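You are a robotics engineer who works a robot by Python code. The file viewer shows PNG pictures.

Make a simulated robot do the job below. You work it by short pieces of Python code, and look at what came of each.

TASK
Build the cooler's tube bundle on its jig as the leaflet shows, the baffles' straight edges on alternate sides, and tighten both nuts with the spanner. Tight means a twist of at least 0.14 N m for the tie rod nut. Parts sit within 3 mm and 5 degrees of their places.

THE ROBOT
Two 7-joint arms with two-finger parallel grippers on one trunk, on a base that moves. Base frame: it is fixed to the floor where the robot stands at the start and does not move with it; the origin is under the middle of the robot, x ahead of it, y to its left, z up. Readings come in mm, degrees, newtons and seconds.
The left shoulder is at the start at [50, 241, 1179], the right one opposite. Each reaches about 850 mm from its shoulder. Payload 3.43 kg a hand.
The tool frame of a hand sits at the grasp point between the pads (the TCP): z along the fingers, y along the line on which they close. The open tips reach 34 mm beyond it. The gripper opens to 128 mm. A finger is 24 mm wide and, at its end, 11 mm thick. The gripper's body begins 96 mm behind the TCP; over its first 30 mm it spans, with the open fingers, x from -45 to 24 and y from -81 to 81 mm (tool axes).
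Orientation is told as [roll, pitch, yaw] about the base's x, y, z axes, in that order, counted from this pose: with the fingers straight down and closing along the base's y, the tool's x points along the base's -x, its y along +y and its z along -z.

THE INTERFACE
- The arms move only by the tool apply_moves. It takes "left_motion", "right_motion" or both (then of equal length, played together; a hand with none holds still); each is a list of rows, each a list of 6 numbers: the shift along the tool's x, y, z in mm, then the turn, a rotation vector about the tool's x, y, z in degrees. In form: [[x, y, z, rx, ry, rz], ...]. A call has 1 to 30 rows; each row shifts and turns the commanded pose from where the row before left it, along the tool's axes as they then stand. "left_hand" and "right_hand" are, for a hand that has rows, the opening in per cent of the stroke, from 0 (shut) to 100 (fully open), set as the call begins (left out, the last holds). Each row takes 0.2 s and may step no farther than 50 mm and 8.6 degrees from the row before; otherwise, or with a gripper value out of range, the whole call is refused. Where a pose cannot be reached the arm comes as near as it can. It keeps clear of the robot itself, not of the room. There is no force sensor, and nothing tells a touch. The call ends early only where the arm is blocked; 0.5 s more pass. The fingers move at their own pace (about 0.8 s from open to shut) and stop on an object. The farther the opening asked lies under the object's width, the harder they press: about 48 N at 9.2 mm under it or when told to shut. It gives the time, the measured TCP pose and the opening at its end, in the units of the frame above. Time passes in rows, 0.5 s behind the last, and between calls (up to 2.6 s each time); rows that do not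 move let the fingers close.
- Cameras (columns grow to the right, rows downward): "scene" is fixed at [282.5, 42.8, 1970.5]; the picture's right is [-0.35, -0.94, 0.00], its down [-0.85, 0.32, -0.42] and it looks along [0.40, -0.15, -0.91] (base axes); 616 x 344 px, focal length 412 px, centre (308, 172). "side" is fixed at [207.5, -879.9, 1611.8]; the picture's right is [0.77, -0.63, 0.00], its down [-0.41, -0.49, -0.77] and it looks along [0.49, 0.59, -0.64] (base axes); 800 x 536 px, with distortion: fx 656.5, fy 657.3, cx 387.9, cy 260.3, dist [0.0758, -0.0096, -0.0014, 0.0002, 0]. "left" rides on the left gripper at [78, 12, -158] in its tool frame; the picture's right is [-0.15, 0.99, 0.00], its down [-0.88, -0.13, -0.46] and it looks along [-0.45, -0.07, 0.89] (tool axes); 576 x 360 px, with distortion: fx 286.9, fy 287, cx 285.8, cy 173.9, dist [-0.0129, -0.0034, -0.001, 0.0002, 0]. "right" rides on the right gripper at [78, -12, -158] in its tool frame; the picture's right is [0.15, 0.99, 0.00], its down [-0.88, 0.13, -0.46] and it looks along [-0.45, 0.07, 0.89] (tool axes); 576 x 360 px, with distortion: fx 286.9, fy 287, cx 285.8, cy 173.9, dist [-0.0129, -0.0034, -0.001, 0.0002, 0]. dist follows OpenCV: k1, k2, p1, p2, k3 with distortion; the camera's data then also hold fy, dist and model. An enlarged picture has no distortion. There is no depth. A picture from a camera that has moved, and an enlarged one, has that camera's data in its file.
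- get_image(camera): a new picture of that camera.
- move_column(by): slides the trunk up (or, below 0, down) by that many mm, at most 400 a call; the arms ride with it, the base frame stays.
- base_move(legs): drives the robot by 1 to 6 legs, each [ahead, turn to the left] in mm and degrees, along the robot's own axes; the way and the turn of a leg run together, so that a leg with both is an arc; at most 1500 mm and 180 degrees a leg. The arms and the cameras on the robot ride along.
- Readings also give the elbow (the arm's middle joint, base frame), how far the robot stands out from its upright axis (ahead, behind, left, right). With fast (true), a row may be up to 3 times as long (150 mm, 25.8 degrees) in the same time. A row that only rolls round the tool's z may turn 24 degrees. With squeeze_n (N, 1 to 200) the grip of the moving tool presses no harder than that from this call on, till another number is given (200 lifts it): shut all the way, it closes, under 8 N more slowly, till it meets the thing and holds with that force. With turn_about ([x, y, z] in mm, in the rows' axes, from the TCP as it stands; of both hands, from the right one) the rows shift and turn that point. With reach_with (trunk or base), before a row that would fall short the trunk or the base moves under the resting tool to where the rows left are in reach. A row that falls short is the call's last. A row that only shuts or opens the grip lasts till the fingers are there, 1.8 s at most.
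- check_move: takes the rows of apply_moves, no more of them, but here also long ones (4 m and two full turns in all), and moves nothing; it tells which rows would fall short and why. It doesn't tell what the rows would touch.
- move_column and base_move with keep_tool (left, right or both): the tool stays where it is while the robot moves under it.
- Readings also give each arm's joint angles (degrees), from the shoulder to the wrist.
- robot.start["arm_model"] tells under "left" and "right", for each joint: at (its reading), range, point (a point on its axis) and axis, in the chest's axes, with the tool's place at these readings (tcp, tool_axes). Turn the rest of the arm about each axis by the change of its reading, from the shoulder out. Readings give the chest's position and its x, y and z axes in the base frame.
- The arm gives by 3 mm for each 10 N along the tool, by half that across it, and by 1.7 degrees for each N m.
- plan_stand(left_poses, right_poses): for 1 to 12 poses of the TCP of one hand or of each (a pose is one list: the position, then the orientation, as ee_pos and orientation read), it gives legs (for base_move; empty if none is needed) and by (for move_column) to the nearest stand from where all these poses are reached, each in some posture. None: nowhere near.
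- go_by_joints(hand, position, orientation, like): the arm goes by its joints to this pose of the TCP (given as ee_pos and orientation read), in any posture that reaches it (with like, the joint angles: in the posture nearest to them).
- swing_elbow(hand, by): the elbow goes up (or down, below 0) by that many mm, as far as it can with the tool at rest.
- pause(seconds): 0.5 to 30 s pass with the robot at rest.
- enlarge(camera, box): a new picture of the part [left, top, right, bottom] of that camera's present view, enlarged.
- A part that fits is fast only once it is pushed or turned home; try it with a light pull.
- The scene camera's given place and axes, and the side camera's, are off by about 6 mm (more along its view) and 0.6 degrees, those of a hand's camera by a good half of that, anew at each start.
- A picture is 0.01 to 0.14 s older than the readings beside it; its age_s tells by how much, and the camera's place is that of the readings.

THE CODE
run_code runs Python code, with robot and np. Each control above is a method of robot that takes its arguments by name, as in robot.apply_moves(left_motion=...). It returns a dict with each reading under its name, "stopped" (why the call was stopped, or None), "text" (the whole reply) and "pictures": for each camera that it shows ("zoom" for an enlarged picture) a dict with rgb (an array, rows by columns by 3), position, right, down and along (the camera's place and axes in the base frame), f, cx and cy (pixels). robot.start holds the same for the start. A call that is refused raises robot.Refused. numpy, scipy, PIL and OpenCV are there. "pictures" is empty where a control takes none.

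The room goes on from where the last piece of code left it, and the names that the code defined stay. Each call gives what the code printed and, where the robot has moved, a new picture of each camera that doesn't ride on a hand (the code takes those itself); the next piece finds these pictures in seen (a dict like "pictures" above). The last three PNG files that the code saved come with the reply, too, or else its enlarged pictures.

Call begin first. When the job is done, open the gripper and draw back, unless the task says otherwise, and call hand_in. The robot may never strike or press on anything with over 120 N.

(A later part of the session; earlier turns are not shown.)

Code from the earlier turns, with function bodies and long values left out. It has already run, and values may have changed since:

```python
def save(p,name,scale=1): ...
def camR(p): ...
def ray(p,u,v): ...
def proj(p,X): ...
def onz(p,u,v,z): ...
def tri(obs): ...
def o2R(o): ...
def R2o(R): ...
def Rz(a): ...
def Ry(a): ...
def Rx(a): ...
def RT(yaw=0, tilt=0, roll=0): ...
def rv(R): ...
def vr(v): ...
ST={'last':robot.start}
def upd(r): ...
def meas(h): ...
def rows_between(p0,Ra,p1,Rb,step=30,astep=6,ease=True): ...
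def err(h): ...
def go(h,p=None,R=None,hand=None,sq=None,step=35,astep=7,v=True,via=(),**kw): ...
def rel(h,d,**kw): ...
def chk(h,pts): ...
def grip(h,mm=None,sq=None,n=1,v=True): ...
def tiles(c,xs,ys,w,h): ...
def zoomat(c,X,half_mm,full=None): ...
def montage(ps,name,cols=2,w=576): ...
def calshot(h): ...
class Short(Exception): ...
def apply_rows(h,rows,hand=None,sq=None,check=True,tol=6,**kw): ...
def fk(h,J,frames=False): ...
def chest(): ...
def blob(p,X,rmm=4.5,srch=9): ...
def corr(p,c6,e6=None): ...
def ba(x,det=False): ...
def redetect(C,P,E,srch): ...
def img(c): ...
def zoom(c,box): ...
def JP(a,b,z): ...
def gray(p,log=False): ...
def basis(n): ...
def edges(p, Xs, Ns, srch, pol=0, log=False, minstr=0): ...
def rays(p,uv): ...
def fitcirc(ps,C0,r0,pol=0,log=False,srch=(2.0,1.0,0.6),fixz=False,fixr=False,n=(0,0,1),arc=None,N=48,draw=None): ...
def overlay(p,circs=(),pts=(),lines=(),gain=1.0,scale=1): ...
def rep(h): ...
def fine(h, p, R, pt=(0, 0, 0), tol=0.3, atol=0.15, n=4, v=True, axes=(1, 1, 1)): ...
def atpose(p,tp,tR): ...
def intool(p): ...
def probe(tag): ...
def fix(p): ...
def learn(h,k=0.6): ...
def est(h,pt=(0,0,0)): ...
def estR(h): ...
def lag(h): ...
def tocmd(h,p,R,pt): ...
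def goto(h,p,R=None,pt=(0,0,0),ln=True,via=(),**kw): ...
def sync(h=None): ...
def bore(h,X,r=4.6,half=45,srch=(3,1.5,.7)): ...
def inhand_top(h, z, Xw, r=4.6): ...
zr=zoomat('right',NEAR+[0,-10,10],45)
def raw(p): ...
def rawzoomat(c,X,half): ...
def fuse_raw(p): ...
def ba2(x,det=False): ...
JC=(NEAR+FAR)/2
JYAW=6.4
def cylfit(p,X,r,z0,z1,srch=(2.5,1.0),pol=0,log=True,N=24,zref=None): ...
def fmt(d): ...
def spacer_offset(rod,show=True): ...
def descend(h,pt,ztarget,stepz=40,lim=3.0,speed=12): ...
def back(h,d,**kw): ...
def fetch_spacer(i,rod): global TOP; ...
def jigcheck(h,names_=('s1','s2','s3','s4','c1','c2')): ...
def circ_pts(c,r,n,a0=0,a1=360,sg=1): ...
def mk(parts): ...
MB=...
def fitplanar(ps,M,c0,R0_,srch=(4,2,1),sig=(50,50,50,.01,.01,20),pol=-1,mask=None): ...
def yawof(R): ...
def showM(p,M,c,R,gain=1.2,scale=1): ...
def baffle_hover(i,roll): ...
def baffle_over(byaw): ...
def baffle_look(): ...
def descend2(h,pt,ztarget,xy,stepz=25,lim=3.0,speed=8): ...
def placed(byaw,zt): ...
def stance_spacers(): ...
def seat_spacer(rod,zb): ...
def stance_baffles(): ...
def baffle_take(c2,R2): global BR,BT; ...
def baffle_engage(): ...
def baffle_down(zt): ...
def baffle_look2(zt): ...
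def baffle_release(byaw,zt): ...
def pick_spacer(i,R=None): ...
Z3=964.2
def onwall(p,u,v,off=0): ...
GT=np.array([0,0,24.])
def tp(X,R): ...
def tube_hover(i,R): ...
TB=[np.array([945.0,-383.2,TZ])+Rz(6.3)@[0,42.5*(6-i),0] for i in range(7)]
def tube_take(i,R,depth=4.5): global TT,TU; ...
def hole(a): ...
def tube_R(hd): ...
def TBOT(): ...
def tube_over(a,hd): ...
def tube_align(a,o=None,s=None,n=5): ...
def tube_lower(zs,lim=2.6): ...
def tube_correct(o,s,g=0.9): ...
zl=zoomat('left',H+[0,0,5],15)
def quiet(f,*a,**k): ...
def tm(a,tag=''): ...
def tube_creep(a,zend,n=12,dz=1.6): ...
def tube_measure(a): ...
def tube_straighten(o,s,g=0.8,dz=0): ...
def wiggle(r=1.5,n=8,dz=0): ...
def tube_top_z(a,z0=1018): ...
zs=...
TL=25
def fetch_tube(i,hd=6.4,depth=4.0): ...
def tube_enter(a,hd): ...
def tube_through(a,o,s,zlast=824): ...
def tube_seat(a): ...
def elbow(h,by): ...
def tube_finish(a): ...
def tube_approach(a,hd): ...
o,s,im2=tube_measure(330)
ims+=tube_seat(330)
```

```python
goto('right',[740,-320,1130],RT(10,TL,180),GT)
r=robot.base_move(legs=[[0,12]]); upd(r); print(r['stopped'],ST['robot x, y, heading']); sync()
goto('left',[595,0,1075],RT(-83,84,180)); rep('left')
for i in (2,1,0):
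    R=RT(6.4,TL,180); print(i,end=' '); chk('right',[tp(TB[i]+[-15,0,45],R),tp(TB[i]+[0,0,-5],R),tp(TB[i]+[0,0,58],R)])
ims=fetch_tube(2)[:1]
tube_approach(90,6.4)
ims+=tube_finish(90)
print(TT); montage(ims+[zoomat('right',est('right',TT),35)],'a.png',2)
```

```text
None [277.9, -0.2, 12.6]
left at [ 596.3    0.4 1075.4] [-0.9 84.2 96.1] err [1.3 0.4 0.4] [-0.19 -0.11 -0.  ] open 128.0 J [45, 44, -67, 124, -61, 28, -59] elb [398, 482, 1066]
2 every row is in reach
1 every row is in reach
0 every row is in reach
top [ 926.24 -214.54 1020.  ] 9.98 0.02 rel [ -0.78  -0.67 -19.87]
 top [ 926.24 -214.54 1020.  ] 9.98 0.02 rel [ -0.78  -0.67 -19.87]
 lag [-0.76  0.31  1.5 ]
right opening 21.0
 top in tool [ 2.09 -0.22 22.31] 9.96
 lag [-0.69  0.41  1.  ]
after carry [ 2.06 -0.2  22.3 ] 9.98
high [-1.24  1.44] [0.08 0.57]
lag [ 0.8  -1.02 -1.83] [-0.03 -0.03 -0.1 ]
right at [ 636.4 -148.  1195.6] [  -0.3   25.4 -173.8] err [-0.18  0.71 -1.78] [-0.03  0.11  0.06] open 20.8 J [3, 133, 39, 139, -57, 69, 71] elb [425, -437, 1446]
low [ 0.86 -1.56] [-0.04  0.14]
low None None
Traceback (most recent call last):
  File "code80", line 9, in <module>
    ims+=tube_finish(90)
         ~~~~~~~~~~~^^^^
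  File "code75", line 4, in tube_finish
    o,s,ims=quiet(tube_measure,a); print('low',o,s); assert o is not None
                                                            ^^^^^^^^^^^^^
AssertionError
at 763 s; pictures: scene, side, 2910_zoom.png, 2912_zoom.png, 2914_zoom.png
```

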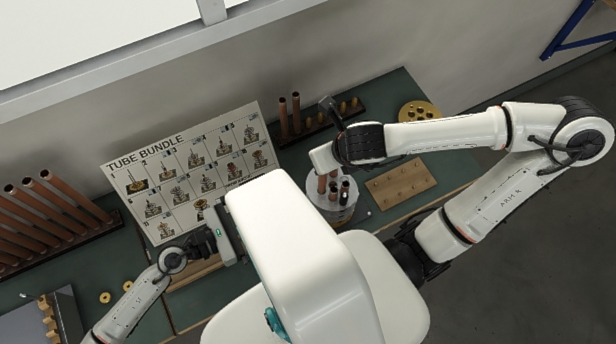

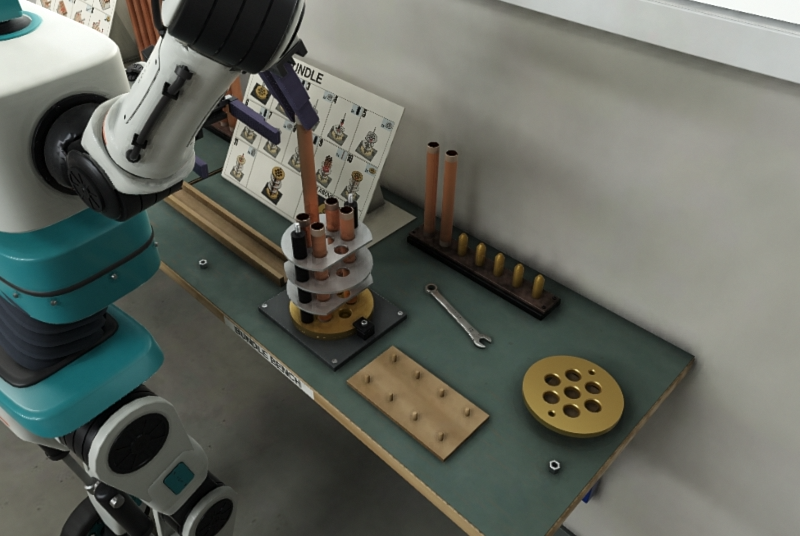

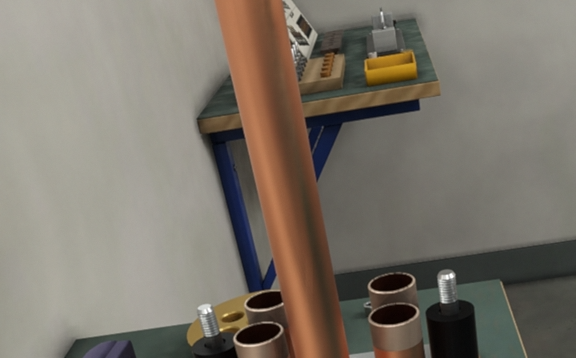

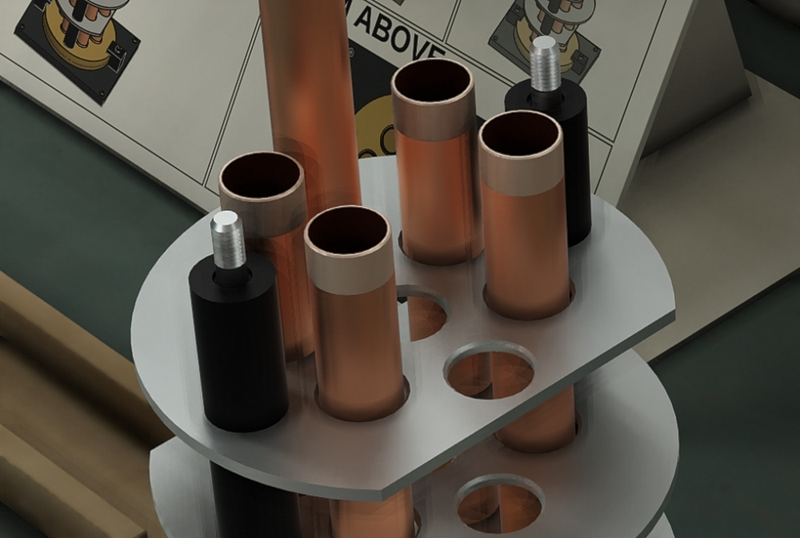

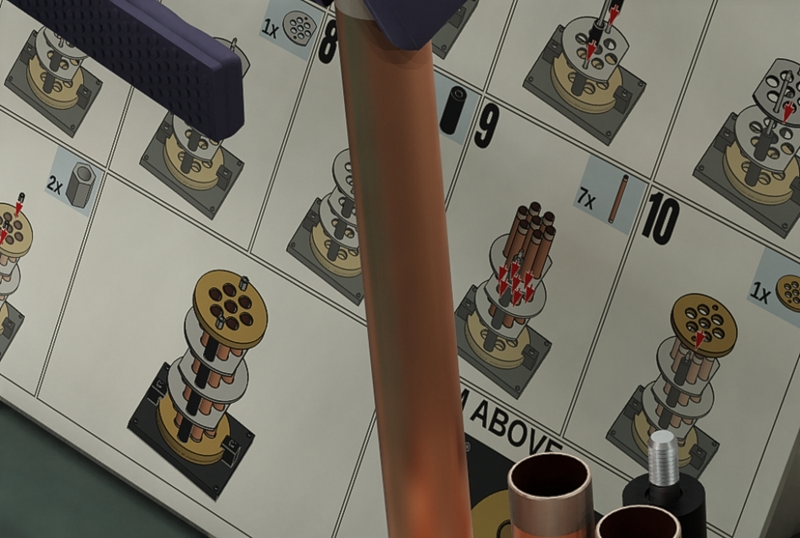

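```python
o,s,im2=tube_measure(90)
def redpic(p):
    q={k:v for k,v in p.items() if not k.startswith('_g')}; a=p['rgb'].astype(np.float32); r=np.clip((a[...,0]-a[...,1])/(a.sum(2)+20)*1200,0,110); q['rgb']=np.dstack([r,r,r]); return q
def tubefit(zt,Hc,z0,z1,zref):
    f0=cylfit(redpic(zt),Hc,10.9,z0,z1,zref=zref,srch=(4,1.5),pol=-1,log=False,N=40)
    if f0 is None: return None
    X=Hc+np.r_[f0['u']*(f0['off']+np.radians(f0['slope'])*((z0+z1)/2-zref)),0]
    f=cylfit(zt,X,10.9,z0,z1,zref=zref,srch=(1.3,.7),N=40)
    if f is None: return None
    f['off']+=(X-Hc)[:2]@f['u']; f['red']=[f0['off'],f0['slope'],f0['r']]; return f
def tube_measure(a):
    H=hole(a)+[0,0,Z3]; B=est('right',TBOT()); U=[];O=[];S=[]; ims=[]
    z0=max(B[2]+16,1030); z1=B[2]+172
    for cam in('left','side'):
        zb=zoomat(cam,np.r_[JC[:2],Z3+15],62)
        c,R,q=fitplanar([zb],MB,np.r_[JC[:2],Z3],Rz(JYAW),srch=(2.5,1.2,.8),sig=(3,3,.01,.01,.01,.3))
        Hc=c+R@Rz(-JYAW)@(H-np.r_[JC[:2],Z3])
        zt=zoomat(cam,np.r_[H[:2],(z0+z1)/2],max(40,(z1-z0)*.55))
        f=tubefit(zt,Hc,z0,z1,B[2])
        print('  ',cam,'baffle',(c-np.r_[JC[:2],Z3])[:2],q,fmt(f))
        if f is not None and abs(f['r']-10.9)<.45 and f['res']<.15: U.append(f['u']);O.append(f['off']);S.append(f['slope'])
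        ims.append(overlay(zb,[(Hc,11.5)],gain=1.3)); ims.append(zt)
    U=np.array(U)
    if len(U)<2: return None,None,ims
    o=np.linalg.solve(U,O); s=np.linalg.solve(U,S); print('  bottom offset',o,'lean',s,'| est',(B-H)[:2]); return o,s,ims
o,s,im2=tube_measure(90)
montage(im2[:1],'a.png',1)
```

```text
left baffle [ 0.29 -1.99] (0.27, 92) {'u': [-0.97, -0.25], 'off': -1.87, 'slope': 0.22, 'r': 11.16, 'res': 0.18}
   side baffle [0.69 1.02] (0.31, 102) {'u': [0.86, -0.51], 'off': 1.36, 'slope': -0.11, 'r': 10.94, 'res': 0.03}
   left baffle [ 0.29 -1.98] (0.28, 89) {'u': [-0.97, -0.25], 'off': -1.9, 'slope': 0.23, 'r': 11.15, 'res': 0.19, 'red': [-1.52, 0.06, 11.29]}
   side baffle [0.7  1.03] (0.31, 99) {'u': [0.86, -0.52], 'off': 1.36, 'slope': -0.12, 'r': 10.93, 'res': 0.03, 'red': [1.41, -0.11, 10.98]}
at 763 s; pictures: a.png
```

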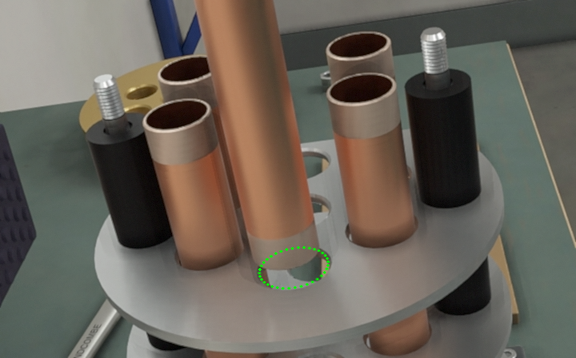

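```python
_tf=tubefit
def tubefit(zt,Hc,z0,z1,zref):
    f=_tf(zt,Hc,z0,z1,zref)
    if f is None: return None
    if f['res']>.1 and abs(f['red'][0]-f['off'])<1 and abs(f['red'][2]-11)<.6:
        f['off']=.5*(f['off']+f['red'][0]); f['slope']=.5*(f['slope']+f['red'][1]); f['res']=.1 if f['res']<.35 else f['res']
    return f
def tube_finish(a,n=2):
    for k in range(n):
        o,s,ims=quiet(tube_measure,a); print('low',o,s); assert o is not None
        tube_straighten(o*1.2,s*(np.linalg.norm(s)>.25),dz=-5)
    learn('right',0.5)
    o,s=tube_creep(a,Z3-6); assert o is not None
    ok=tube_through(a,o,s); assert ok
    return [zoomat('side',hole(a)+[0,0,1015],30),zoomat('left',hole(a)+[0,0,1015],30)]
ims=tube_finish(90,1)
ims+=tube_seat(90)
montage(ims,'a.png',2)
```

```text
low [1.67 0.15] [-0.13 -0.  ]
  z 967.9 lag -0.3 off [ 0.59 -0.54] lean [-0.05  0.05]
  z 966.3 lag 0.2 off [-0.26 -0.69] lean [-0.09  0.12]
  z 964.7 lag 0.7 off [-0.34 -0.87] lean [-0.06  0.12]
  z 963.1 lag 0.6 off [0.39 0.44] lean [-0.12  0.07]
  z 961.5 lag 0.5 off [-0.03 -0.5 ] lean [-0.06  0.16]
  z 959.9 lag 0.3 off [ 0.16 -0.52] lean [-0.1   0.08]
  z 958.3 lag -0.0 off [ 0.32 -0.27] lean [-0.08  0.05]
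  z 956.7 lag 0.4 off [-0.23  0.37] lean [-0.12  0.08]
Traceback (most recent call last):
  File "code72", line 3, in tube_through
    tube_straighten(o,s,dz=922.5-est('right',TBOT())[2]); o,s,_=quiet(tube_measure,a); print('at baffle 2',o,s)
    ~~~~~~~~~~~~~~~^^^^^^^^^^^^^^^^^^^^^^^^^^^^^^^^^^^^^
  File "code69", line 19, in tube_straighten
    go('right',nB-nR@TBOT(),nR,v=False,step=7)
    ~~^^^^^^^^^^^^^^^^^^^^^^^^^^^^^^^^^^^^^^^^
  File "code7", line 58, in go
    r=apply_rows(h,rows,hand,sq,**kw)
  File "code12", line 9, in apply_rows
    if not t.startswith('every row is in reach'): raise Short(t)
                                                  ^^^^^^^^^^^^^^
Short: right hand would fall short: row 5, 7 (row 5: joint 4 at its end (1 is at the shoulder); short by 7.0 mm and 0.0 degrees; the last pose is in reach with the trunk moved by -50.0 mm; with reach_with the robot looks for a place from which the rows are in reach)
at 767 s; pictures: scene, side, 3024_zoom.png, 3026_zoom.png, 3028_zoom.png
```

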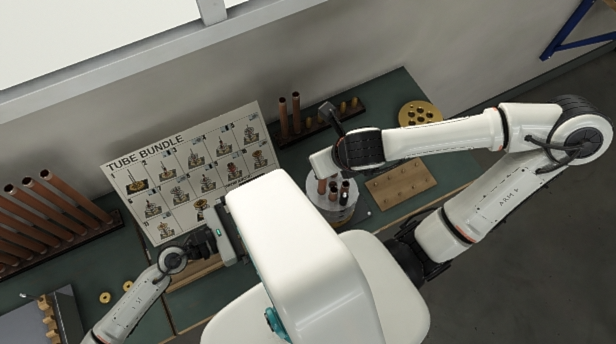

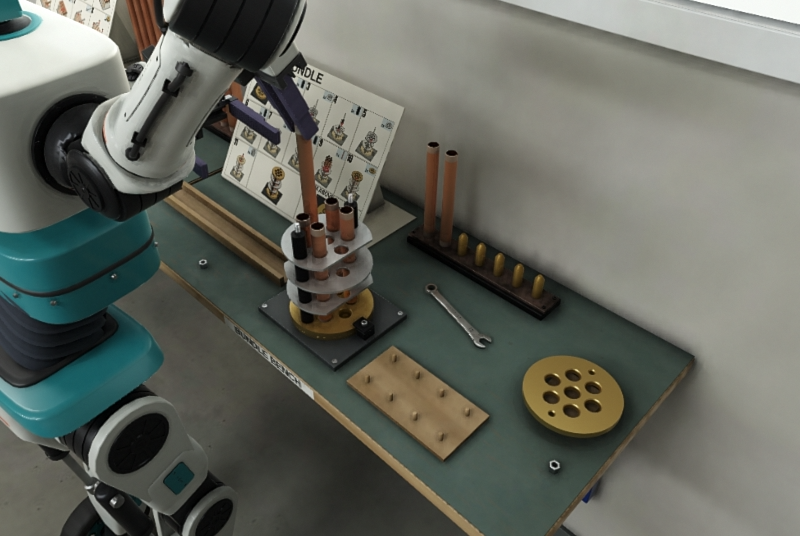

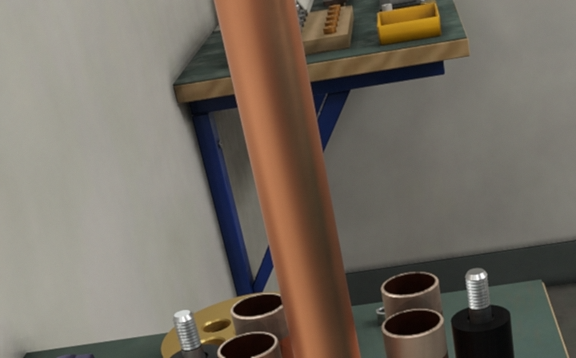

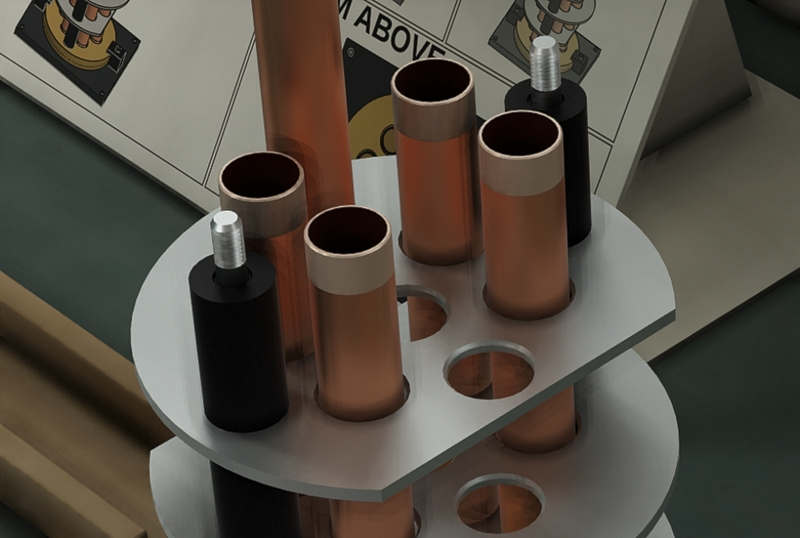

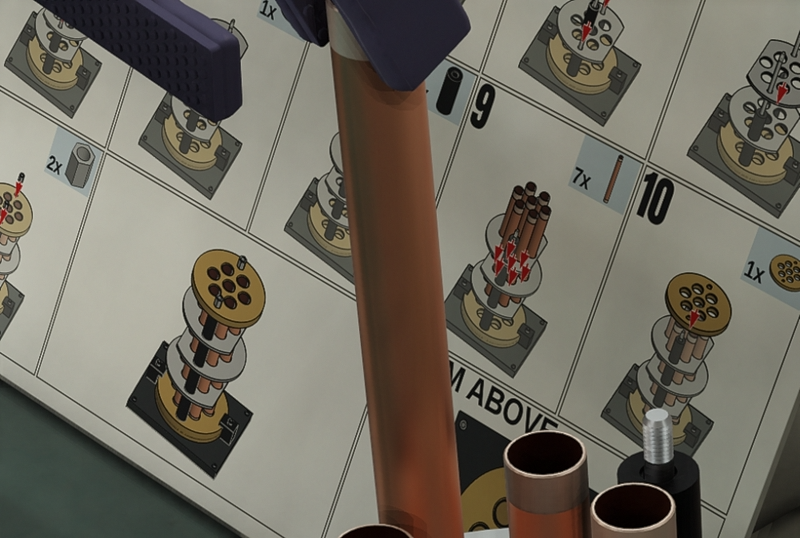

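```python
def turn_base(hd,leftpose=True):
    r=robot.base_move(legs=[[0,hd-ST['robot x, y, heading'][2]]]); upd(r); print(r['stopped'],ST['robot x, y, heading']); sync()
    if leftpose: goto('left',[595,0,1075],RT(-83,84,180))
rel('right',[0,0,1050-est('right',TBOT())[2]],step=12,v=False); learn('right')
goto('left',[590,60,1095],RT(-80,84,180))
turn_base(0)
R=tube_R(6.4); chk('right',[(hole(90)+[0,0,1042]-R@TBOT(),R),(hole(90)+[0,0,812]-R@TBOT(),R)])
tube_approach(90,6.4)
ims=tube_finish(90)
ims+=tube_seat(90)
montage(ims,'a.png',2)
```

```text
None [274.7, -1.7, 0.1]
every row is in reach
high [ 1.17 -1.31] [0.   0.31]
lag [-0.7  -0.19 -0.61] [-0.19  0.13  0.07]
right at [ 635.2 -145.5 1197. ] [   0.1   25.1 -173.5] err [ 0.06 -0.03 -0.31] [-0.17  0.2   0.06] open 20.8 J [-19, 139, 58, 131, -62, 68, 69] elb [414, -432, 1458]
low [-2.39 -2.26] [0.14 0.48]
low [-0.35  0.62] [-0.14 -0.07]
  z 967.4 lag -0.8 off [ 1.18 -0.51] lean [-0.03 -0.08]
  z 967.4 lag 0.0 off [0.17 0.  ] lean [-0.09 -0.08]
  z 965.8 lag 0.4 off [-0.06 -0.5 ] lean [-0.06  0.01]
  z 964.2 lag -0.9 off [0.39 0.42] lean [-0.04  0.03]
  z 962.6 lag 0.8 off [-0.05  0.42] lean [-0.1  -0.04]
  z 961.0 lag 0.2 off [0.09 0.52] lean [-0.1  -0.04]
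  z 959.4 lag 0.6 off [0.14 0.2 ] lean [-0.11 -0.03]
  z 957.8 lag -1.0 off [-0.2   0.48] lean [-0.14 -0.09]
at baffle 2 [0.45 0.75] [-0.06  0.09]
[(918, 0.7), (914, 0.6), (910, -0.7), (879, 0.4), (874, 0.1), (870, 0.4), (866, 0.7), (834, 0.5), (829, -1.3), (824, 0.1)] last lag [0.11 0.71 0.06] [0.09 0.18 0.04]
820 [0.97 0.58 0.8 ]
817.5 [0.89 0.72 0.96]
816 [0.93 0.82 2.11]
right opening 25.9
tube top [  -0.37   -0.38 1017.61] 0.04
at 799 s; pictures: scene, side, a.png
```

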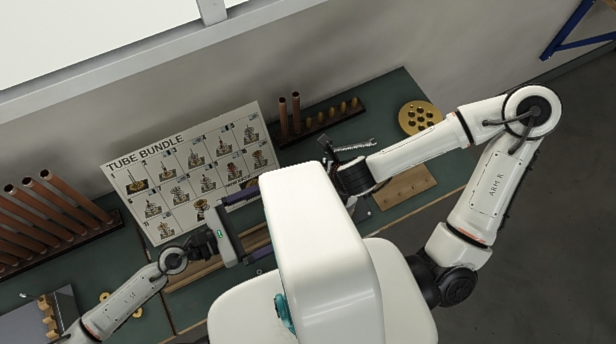

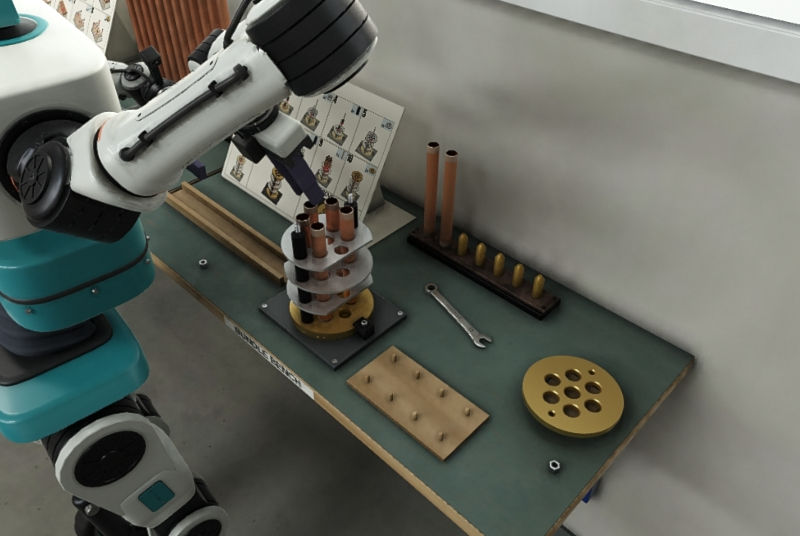

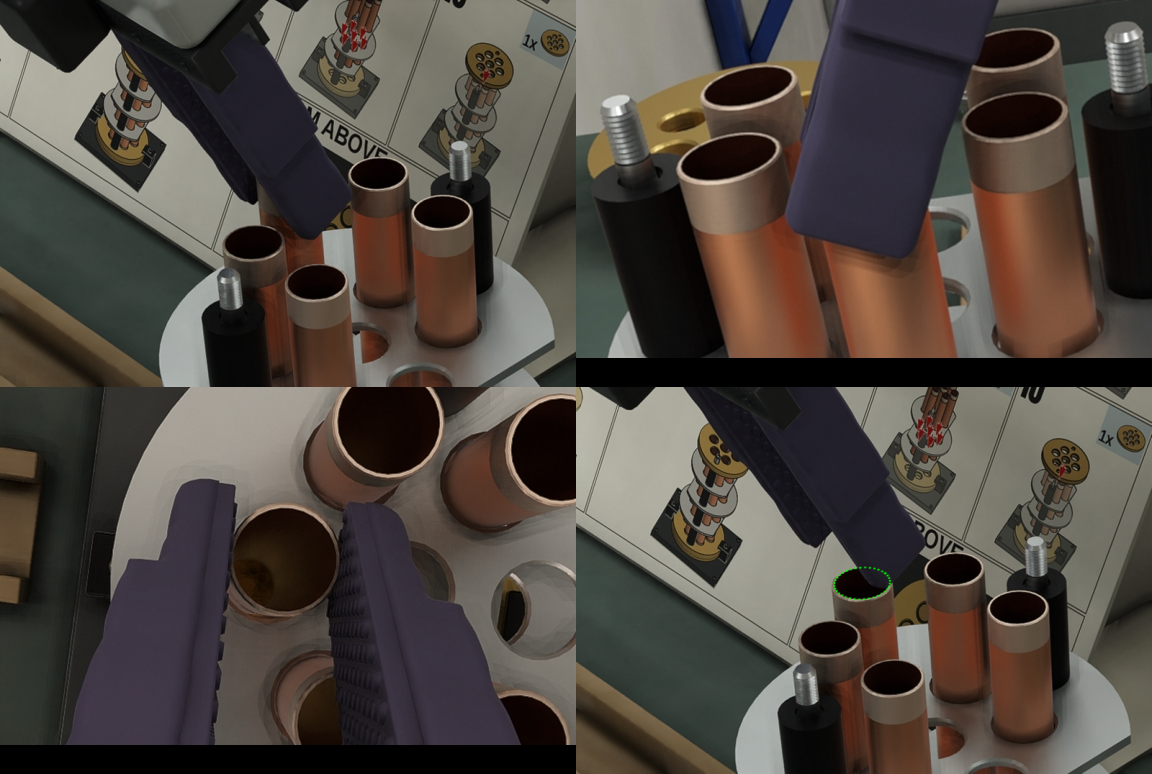

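```python
def fetch_far(i,depth=4.0):
    goto('right',[740,-320,1130],RT(10,TL,180),GT,via=[(np.r_[est('right',GT)[:2],1090],estR('right'))])
    turn_base(12,False)
    ims=fetch_tube(i,6.4,depth)
    turn_base(0); return ims
ims=fetch_far(1)[:1]
R=tube_R(6.4); chk('right',[(hole(270)+[0,0,1042]-R@TBOT(),R),(hole(270)+[0,0,812]-R@TBOT(),R)])
tube_approach(270,6.4)
ims+=tube_finish(270)
ims+=tube_seat(270)
montage(ims,'a.png',3)
```

```text
None [275.0, 2.2, 12.4]
top [ 920.62 -173.25 1020.  ] 9.99 0.01 rel [  0.21  -4.21 -19.99]
 top [ 920.62 -173.25 1020.  ] 9.99 0.02 rel [  0.21  -4.21 -19.99]
 top [ 921.58 -174.55 1020.  ] 9.92 0.02 rel [  0.73  -0.1  -19.41]
 lag [ 2.03 -0.24 -0.35]
right opening 20.9
 top in tool [ 0.81 -0.16 20.07] 9.95
 lag [ 0.93 -1.65  0.16]
after carry [ 0.81 -0.16 20.07] 9.97
None [273.0, 0.6, 0.2]
right hand would fall short: row 2 (row 2: joint 4 at its end (1 is at the shoulder); short by 24.0 mm and 0.0 degrees; the last pose is in reach with the trunk moved by -50.0 mm; with reach_with the robot looks for a place from which the rows are in reach)
elbow [335.8, -440.4, 1465.9] None (array([-0.72,  0.68, -0.22]), array([-0.04,  0.07, -0.04]))
high [-0.32  3.56] [-0.29 -0.54]
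lag [ 2.02 -2.06  1.65] [-0.02 -0.03 -0.04]
right at [ 647.4 -214.1 1197.6] [   0.2   24.7 -173.6] err [0.34 0.35 0.59] [ 0.06  0.01 -0.08] open 20.9 J [-4, 134, 36, 131, -59, 64, 53] elb [360, -454, 1448]
low [ 1.57 -1.55] [0.01 0.18]
low [1.83 0.12] [-0.08  0.12]
  z 969.1 lag 0.9 off [-0.79  0.51] lean [-0.01  0.21]
  z 967.5 lag 1.1 off [-1.12  0.79] lean [-0.06  0.21]
  z 967.5 lag 0.0 off [-0.29  0.43] lean [-0.09  0.13]
  z 965.9 lag -0.1 off [-0.12 -0.82] lean [-0.04  0.23]
  z 964.3 lag -0.4 off [ 0.35 -0.65] lean [-0.1   0.16]
  z 962.7 lag -0.4 off [-0.42  0.37] lean [-0.14  0.11]
  z 961.1 lag 0.3 off [-0.37  0.15] lean [-0.15  0.18]
  z 959.5 lag 0.5 off [-0.39  0.29] lean [-0.12  0.13]
  z 957.9 lag 0.1 off [ 0.28 -0.28] lean [-0.08  0.08]
at baffle 2 [ 0.35 -1.33] [-0.09  0.6 ]
[(918, 0.0), (914, 0.3), (910, -0.0), (879, 0.9), (874, -0.7), (870, 0.5), (866, -0.4), (834, -0.7), (829, -0.0), (824, 0.4)] last lag [1.65 0.67 0.36] [-0.03  0.11 -0.04]
820 [1.29 0.5  1.16]
817.5 [2.01 1.13 1.88]
816 [1.26 1.34 2.38]
right opening 26.2
tube top [  -0.31    0.08 1017.94] 0.1
at 852 s; pictures: scene, side, a.png
```

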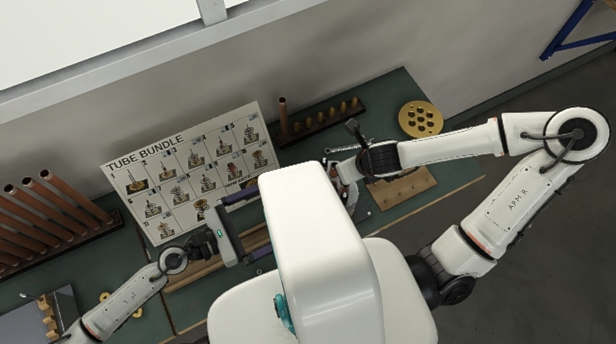

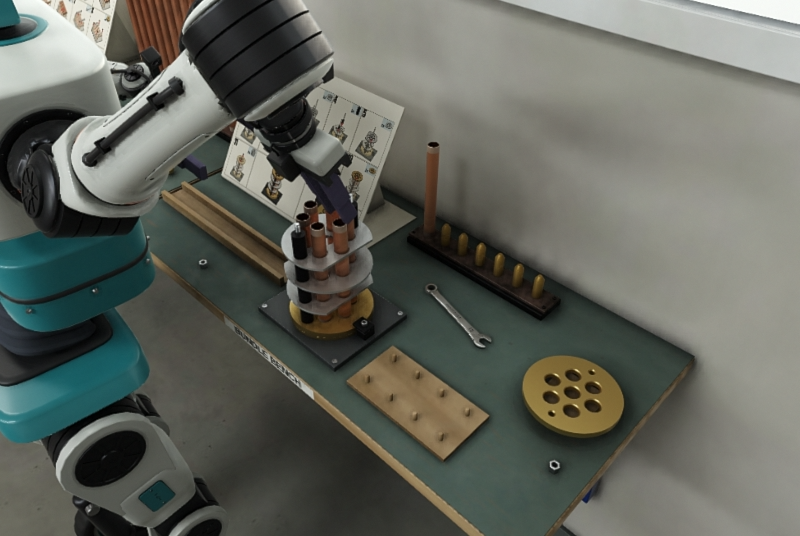

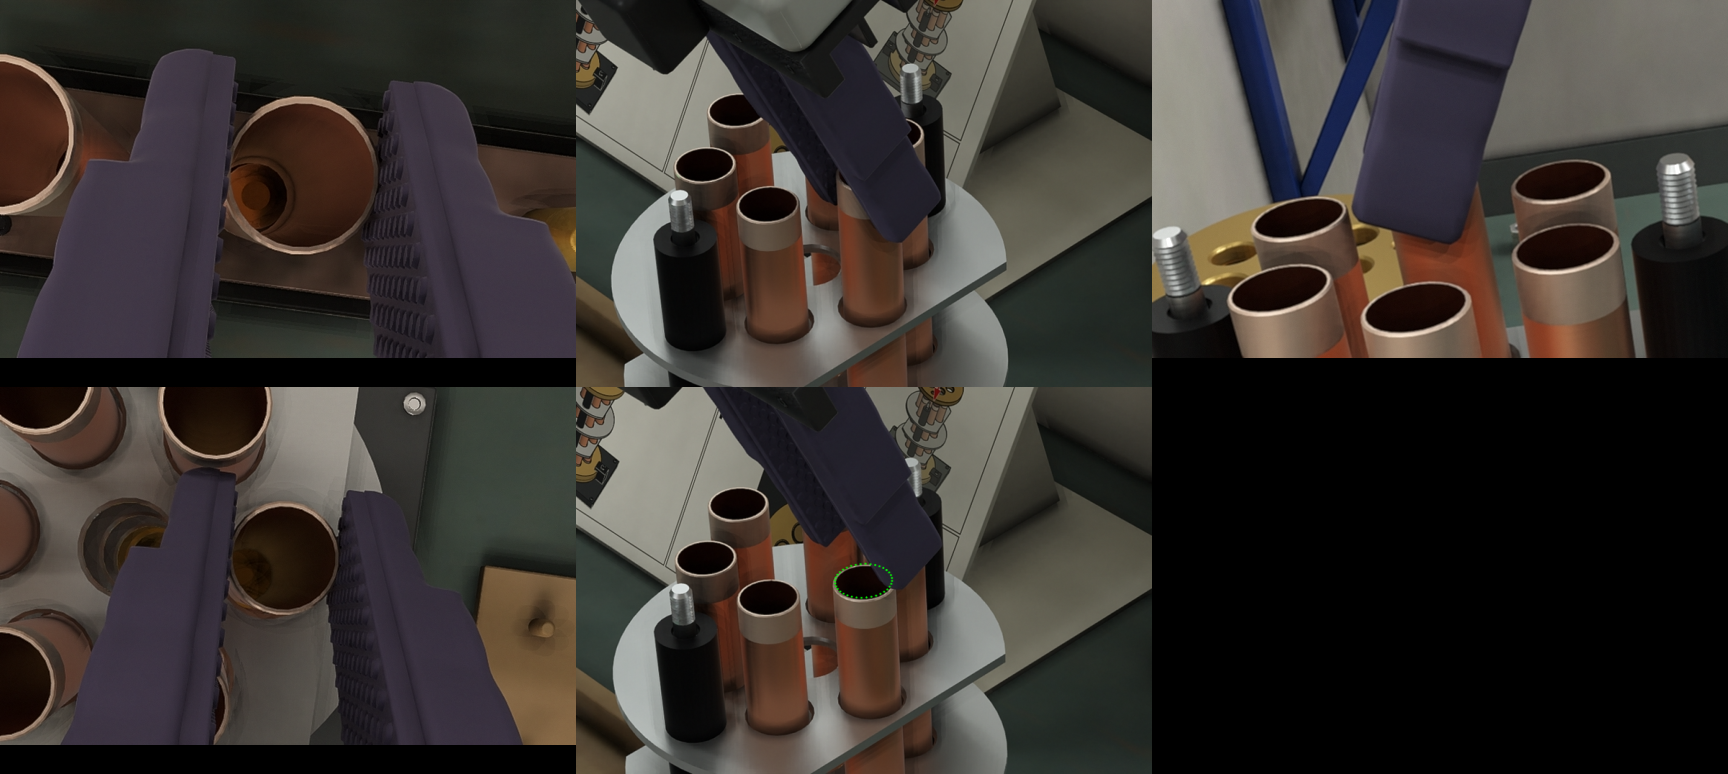

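```python
ims=fetch_far(0,0.5)[:1]
R=tube_R(20); chk('right',[(hole(None)+[0,0,1042]-R@TBOT(),R),(hole(None)+[0,0,826]-R@TBOT(),R)])
R=tube_R(6.4); chk('right',[(hole(None)+[0,0,1042]-R@TBOT(),R),(hole(None)+[0,0,826]-R@TBOT(),R)])
print(TT, ST['chest position'])
montage(ims,'a.png',1)
```

```text
None [274.4, 2.6, 11.3]
top [ 916.76 -132.49 1020.  ] 9.98 0.01 rel [ -1.33  -1.63 -18.58]
 top [ 916.76 -132.49 1020.  ] 9.98 0.01 rel [ -1.33  -1.63 -18.58]
 top [ 918.47 -132.49 1020.  ] 9.99 0.02 rel [  0.14  -0.39 -20.59]
 lag [-0.07  0.18  0.37]
right opening 21.1
 top in tool [ 0.97 -0.22 22.65] 9.94
 lag [ 2.26 -0.71  1.01]
after carry [ 0.95 -0.21 22.64] 9.96
None [276.0, -2.2, -0.1]
every row is in reach
every row is in reach
[ 0.97 -0.22 22.65] [275.7, -1.0, 1225.8]
at 876 s; pictures: scene, side, a.png
```

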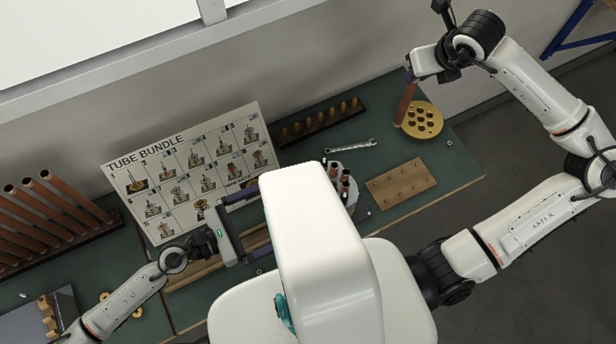

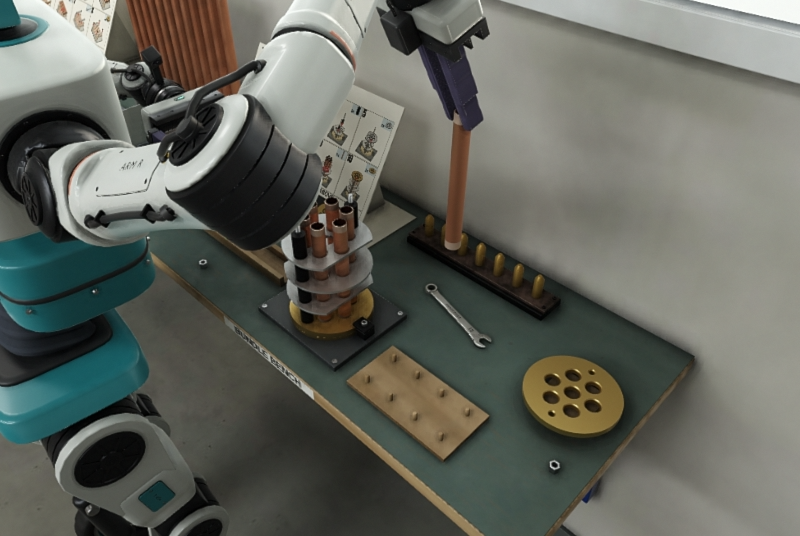

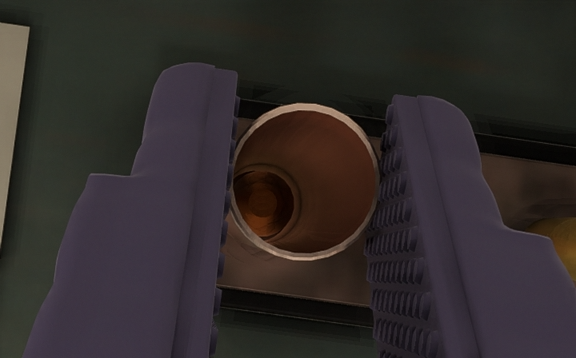

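```python
tube_approach(None,6.4)
for k in range(2):
    o,s,ims=quiet(tube_measure,None); print('low',o,s); assert o is not None
    tube_straighten(o*1.2,s*(np.linalg.norm(s)>.25),dz=-5)
learn('right',0.5)
o,s=tube_creep(None,Z3-6); assert o is not None
tube_straighten(o,s,dz=922.5-est('right',TBOT())[2]); o,s,_=quiet(tube_measure,None); print('at baffle 2',o,s)
if o is not None and np.linalg.norm(o)<2.5: tube_straighten(o,s*(np.linalg.norm(s)>.15),g=.6,dz=-1)
learn('right')
ok=tube_lower([918,914,910,879,874,870,866,840,833]); assert ok
montage([zoomat('side',hole(None)+[0,0,1015],30),zoomat('left',hole(None)+[0,0,1015],30),zoomat('right',est('right',TT),35)],'a.png',3)
```

```text
high [ 1.55 -1.49] [-0.09  0.4 ]
lag [-1.09  0.26 -0.16] [ 0.04  0.14 -0.08]
right at [ 640.3 -179.5 1199. ] [  -0.6   24.6 -174. ] err [ 0.33 -0.07  1.28] [ 0.08  0.08 -0.15] open 20.9 J [-18, 132, 55, 131, -63, 71, 64] elb [404, -461, 1431]
low [-2.36  0.39] [ 0.24 -0.03]
low [-1.01  1.01] [ 0.29 -0.06]
  z 968.2 lag 0.1 off [-0.86  0.65] lean [ 0.26 -0.08]
  z 966.6 lag 0.3 off [-0.74 -0.05] lean [ 0.25 -0.05]
  z 965.0 lag 0.6 off [ 1.64 -0.06] lean [ 0.12 -0.07]
  z 965.0 lag -0.1 off [0.79 0.26] lean [0.05 0.1 ]
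  z 963.4 lag -0.7 off [0.86 0.38] lean [ 0.03 -0.01]
  z 961.8 lag -0.3 off [0.72 0.16] lean [0.08 0.08]
  z 960.2 lag -0.2 off [0.61 0.6 ] lean [-0.13  0.03]
  z 958.6 lag 0.0 off [0.6  0.55] lean [-0.12  0.01]
  z 957.0 lag -0.8 off [-0.34 -0.06] lean [-0.17  0.02]
at baffle 2 [-0.48 -1.06] [0.32 0.05]
[(918, -1.1), (914, -1.0), (910, -0.2), (879, -0.1), (874, -0.1), (870, -0.3), (866, -0.7), (840, -0.7), (833, 0.9)] last lag [2.63 1.23 0.95] [-0.15  0.25  0.01]
at 901 s; pictures: scene, side, a.png
```

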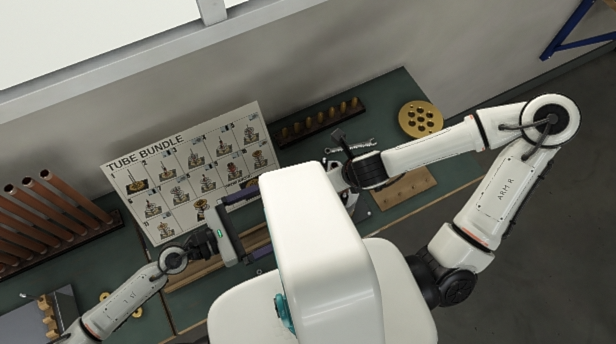

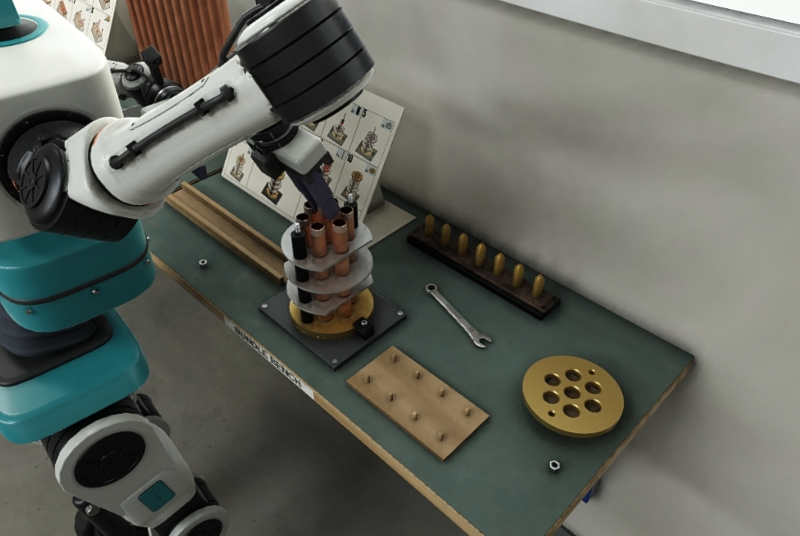

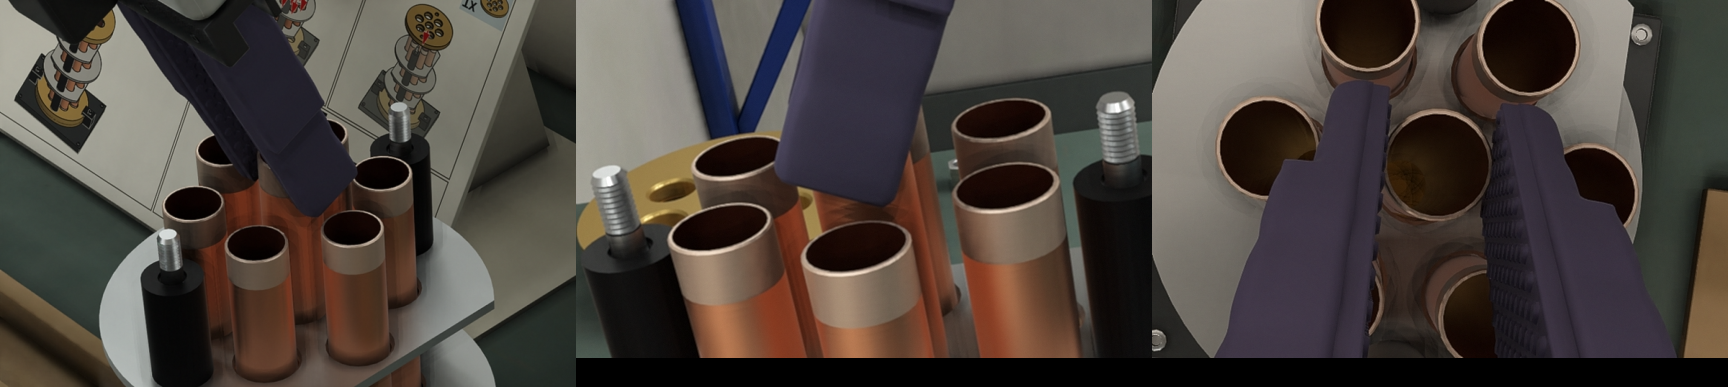

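```python
rel('right',[-1,-0.5,-3.5],v=False); print(lag('right'))
grip('right',25); rel('right',[0,0,45],step=8,v=False); grip('right',110); learn('right')
zl=zoomat('left',JC+[0,0,-10],45); zs=zoomat('side',JC+[0,0,-10],45); zr=zoomat('right',JC,65)
TOPS={}
for a in (None,30,90,150,210,270,330):
    X=hole(a)+[0,0,1017.9]; c,r,e=fitcirc([zr,zs],X,10,pol=1,fixr=True,srch=(3,1.5,.8)); TOPS[a]=c; print(a,Rz(-JYAW)@(c-hole(a)),round(e,2))
montage([zl,overlay(zs,[(c,10) for c in TOPS.values()]),overlay(zr,[(c,10) for c in TOPS.values()]),zoomat('side',np.r_[JC[:2],860],60)],'a.png',2,w=720)
```

```text
Traceback (most recent call last):
  File "code87", line 2, in <module>
    rel('right',[-1,-0.5,-3.5],v=False); print(lag('right'))
    ~~~^^^^^^^^^^^^^^^^^^^^^^^^^^^^^^^^
  File "code7", line 61, in rel
    def rel(h,d,**kw): return go(h,CMD[h][0]+np.array(d,float),**kw)
                              ~~^^^^^^^^^^^^^^^^^^^^^^^^^^^^^^^^^^^^
  File "code7", line 58, in go
    r=apply_rows(h,rows,hand,sq,**kw)
  File "code12", line 9, in apply_rows
    if not t.startswith('every row is in reach'): raise Short(t)
                                                  ^^^^^^^^^^^^^^
Short: right hand would fall short: row 1 (row 1: joint 4 at its end (1 is at the shoulder); short by 5.0 mm and 0.0 degrees; the last pose is in reach with the trunk moved by -50.0 mm; with reach_with the robot looks for a place from which the rows are in reach)
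at 901 s; pictures: scene, side
```

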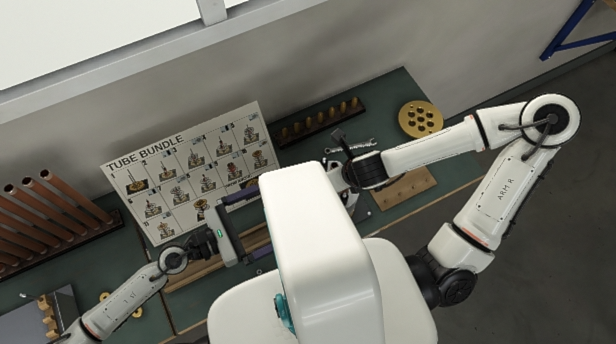

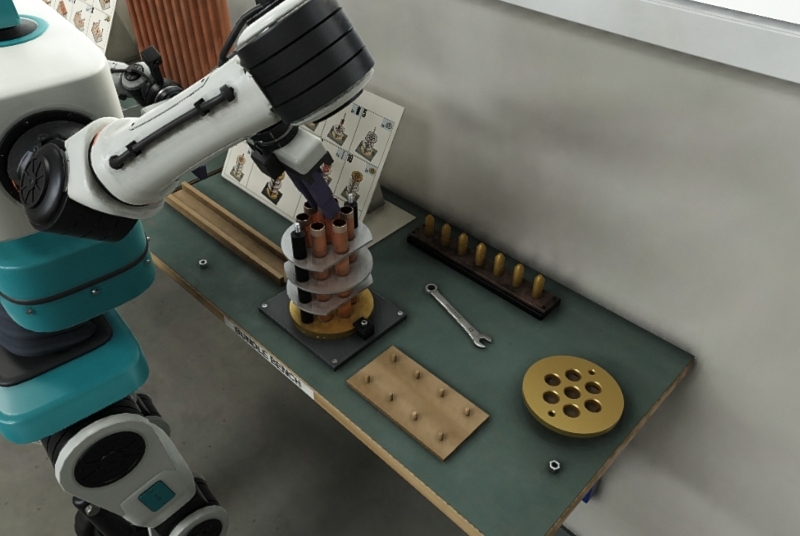

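```python
try: rel('right',[0.5,0,-3],v=False); print(lag('right'))
except Short as e: print('stay')
grip('right',25); rel('right',[1,0,45],step=8,v=False); grip('right',110); learn('right')
zl=zoomat('left',JC+[0,0,-10],45); zs=zoomat('side',JC+[0,0,-10],45); zr=zoomat('right',JC,65)
TOPS={}
for a in (None,30,90,150,210,270,330):
    X=hole(a)+[0,0,1017.9]; c,r,e=fitcirc([zr,zs],X,10,pol=1,fixr=True,srch=(3,1.5,.8)); TOPS[a]=c; print(a,Rz(-JYAW)@(c-hole(a)),round(e,2))
montage([zl,overlay(zs,[(c,10) for c in TOPS.values()]),overlay(zr,[(c,10) for c in TOPS.values()]),zoomat('side',np.r_[JC[:2],860],60)],'a.png',2,w=720)
```

```text
(array([3.16, 0.78, 1.13]), array([ 0.07,  0.25, -0.03]))
right opening 25.0
right opening 110.2
None [  -0.03   -0.12 1017.1 ] 0.16
30 [  -0.15    0.1  1017.09] 0.18
90 [  -0.23   -0.12 1017.12] 0.15
150 [  -0.41   -0.35 1017.15] 0.15
210 [  -0.12    0.07 1017.12] 0.15
270 [  -0.12   -0.01 1017.18] 0.16
330 [  -0.37   -0.22 1017.33] 0.13
at 905 s; pictures: scene, side, a.png
```

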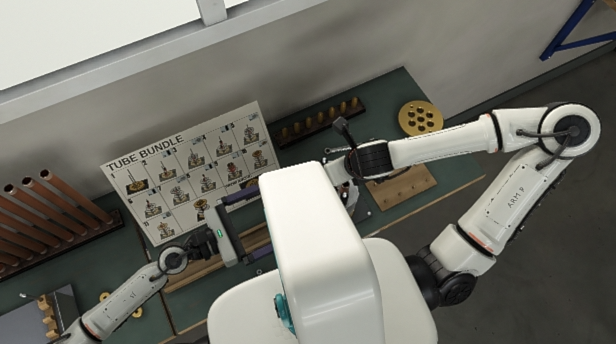

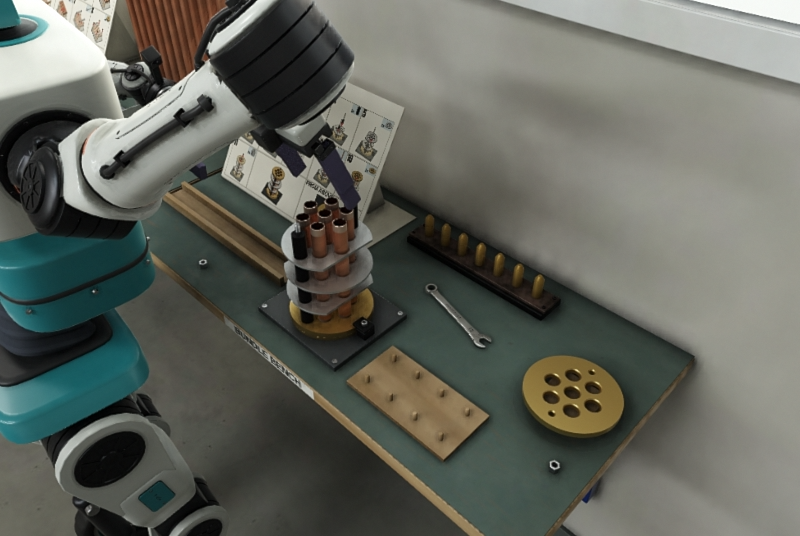

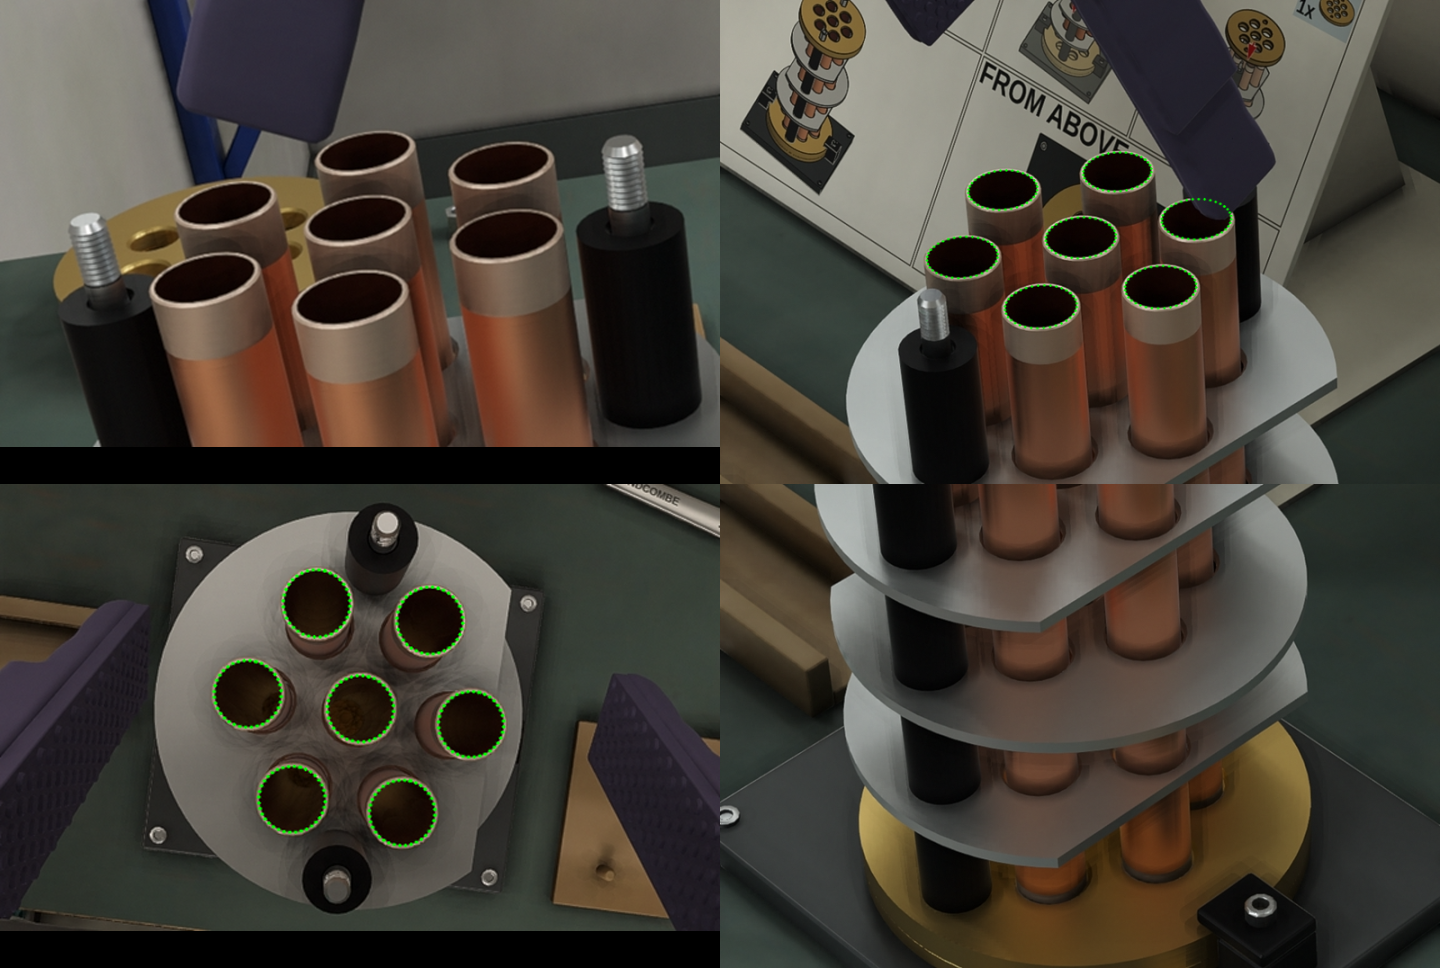

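```python
goto('right',[700,-330,1130],RT(10,28,180),hand=100)
r=robot.move_column(by=-80,keep_tool='both'); upd(r); sync()
VS_=[];VN=[];VSP=[]
for q,Q in [([780,-310,1000],RT(-10,30,180)),([760,-560,1010],RT(-20,30,180)),([690,-520,960],RT(-30,48,180)),([790,-640,990],RT(20,35,180))]:
    try: goto('right',q,Q)
    except Short as e: print(e); continue
    f=img('right'); VSP.append(zoomat('right',[816,-317,803],75,f)); VS_.append(zoomat('right',[817,-563,825],100,f)); VN.append(zoomat('right',[713,-621,808],20,f)); rep('right')
montage([VSP[0],VS_[1],VS_[2],VS_[-1],VN[1],VN[2]],'a.png',2,w=720)
```

```text
right at [ 780.1 -308.4  998.7] [  0.2  30.1 170.5] err [ 0.1  1.6 -1.3] [-0.19 -0.07  0.4 ] open 128.2 J [-37, 125, 37, 119, -98, 59, 69] elb [456, -487, 1287]
right at [ 760.9 -561.4 1007.8] [ -0.4  30.3 159.9] err [ 0.48 -1.06 -2.45] [ 0.1  -0.47  0.4 ] open 128.2 J [-18, 94, 27, 98, -100, 72, 30] elb [353, -552, 1167]
right at [ 690.6 -519.   961.1] [ -0.1  47.9 149.6] err [ 0.01  0.6  -0.74] [ 0.14 -0.23  0.  ] open 128.2 J [-27, 59, 38, 132, -143, 81, 47] elb [272, -514, 1011]
right at [ 790.7 -638.8  990.7] [   0.1   35.  -159.8] err [ 0.21  1.59 -0.27] [ 0.05 -0.26  0.25] open 128.2 J [-43, 106, 29, 55, -44, 62, -55] elb [402, -539, 1206]
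at 919 s; pictures: scene, side, a.png
```

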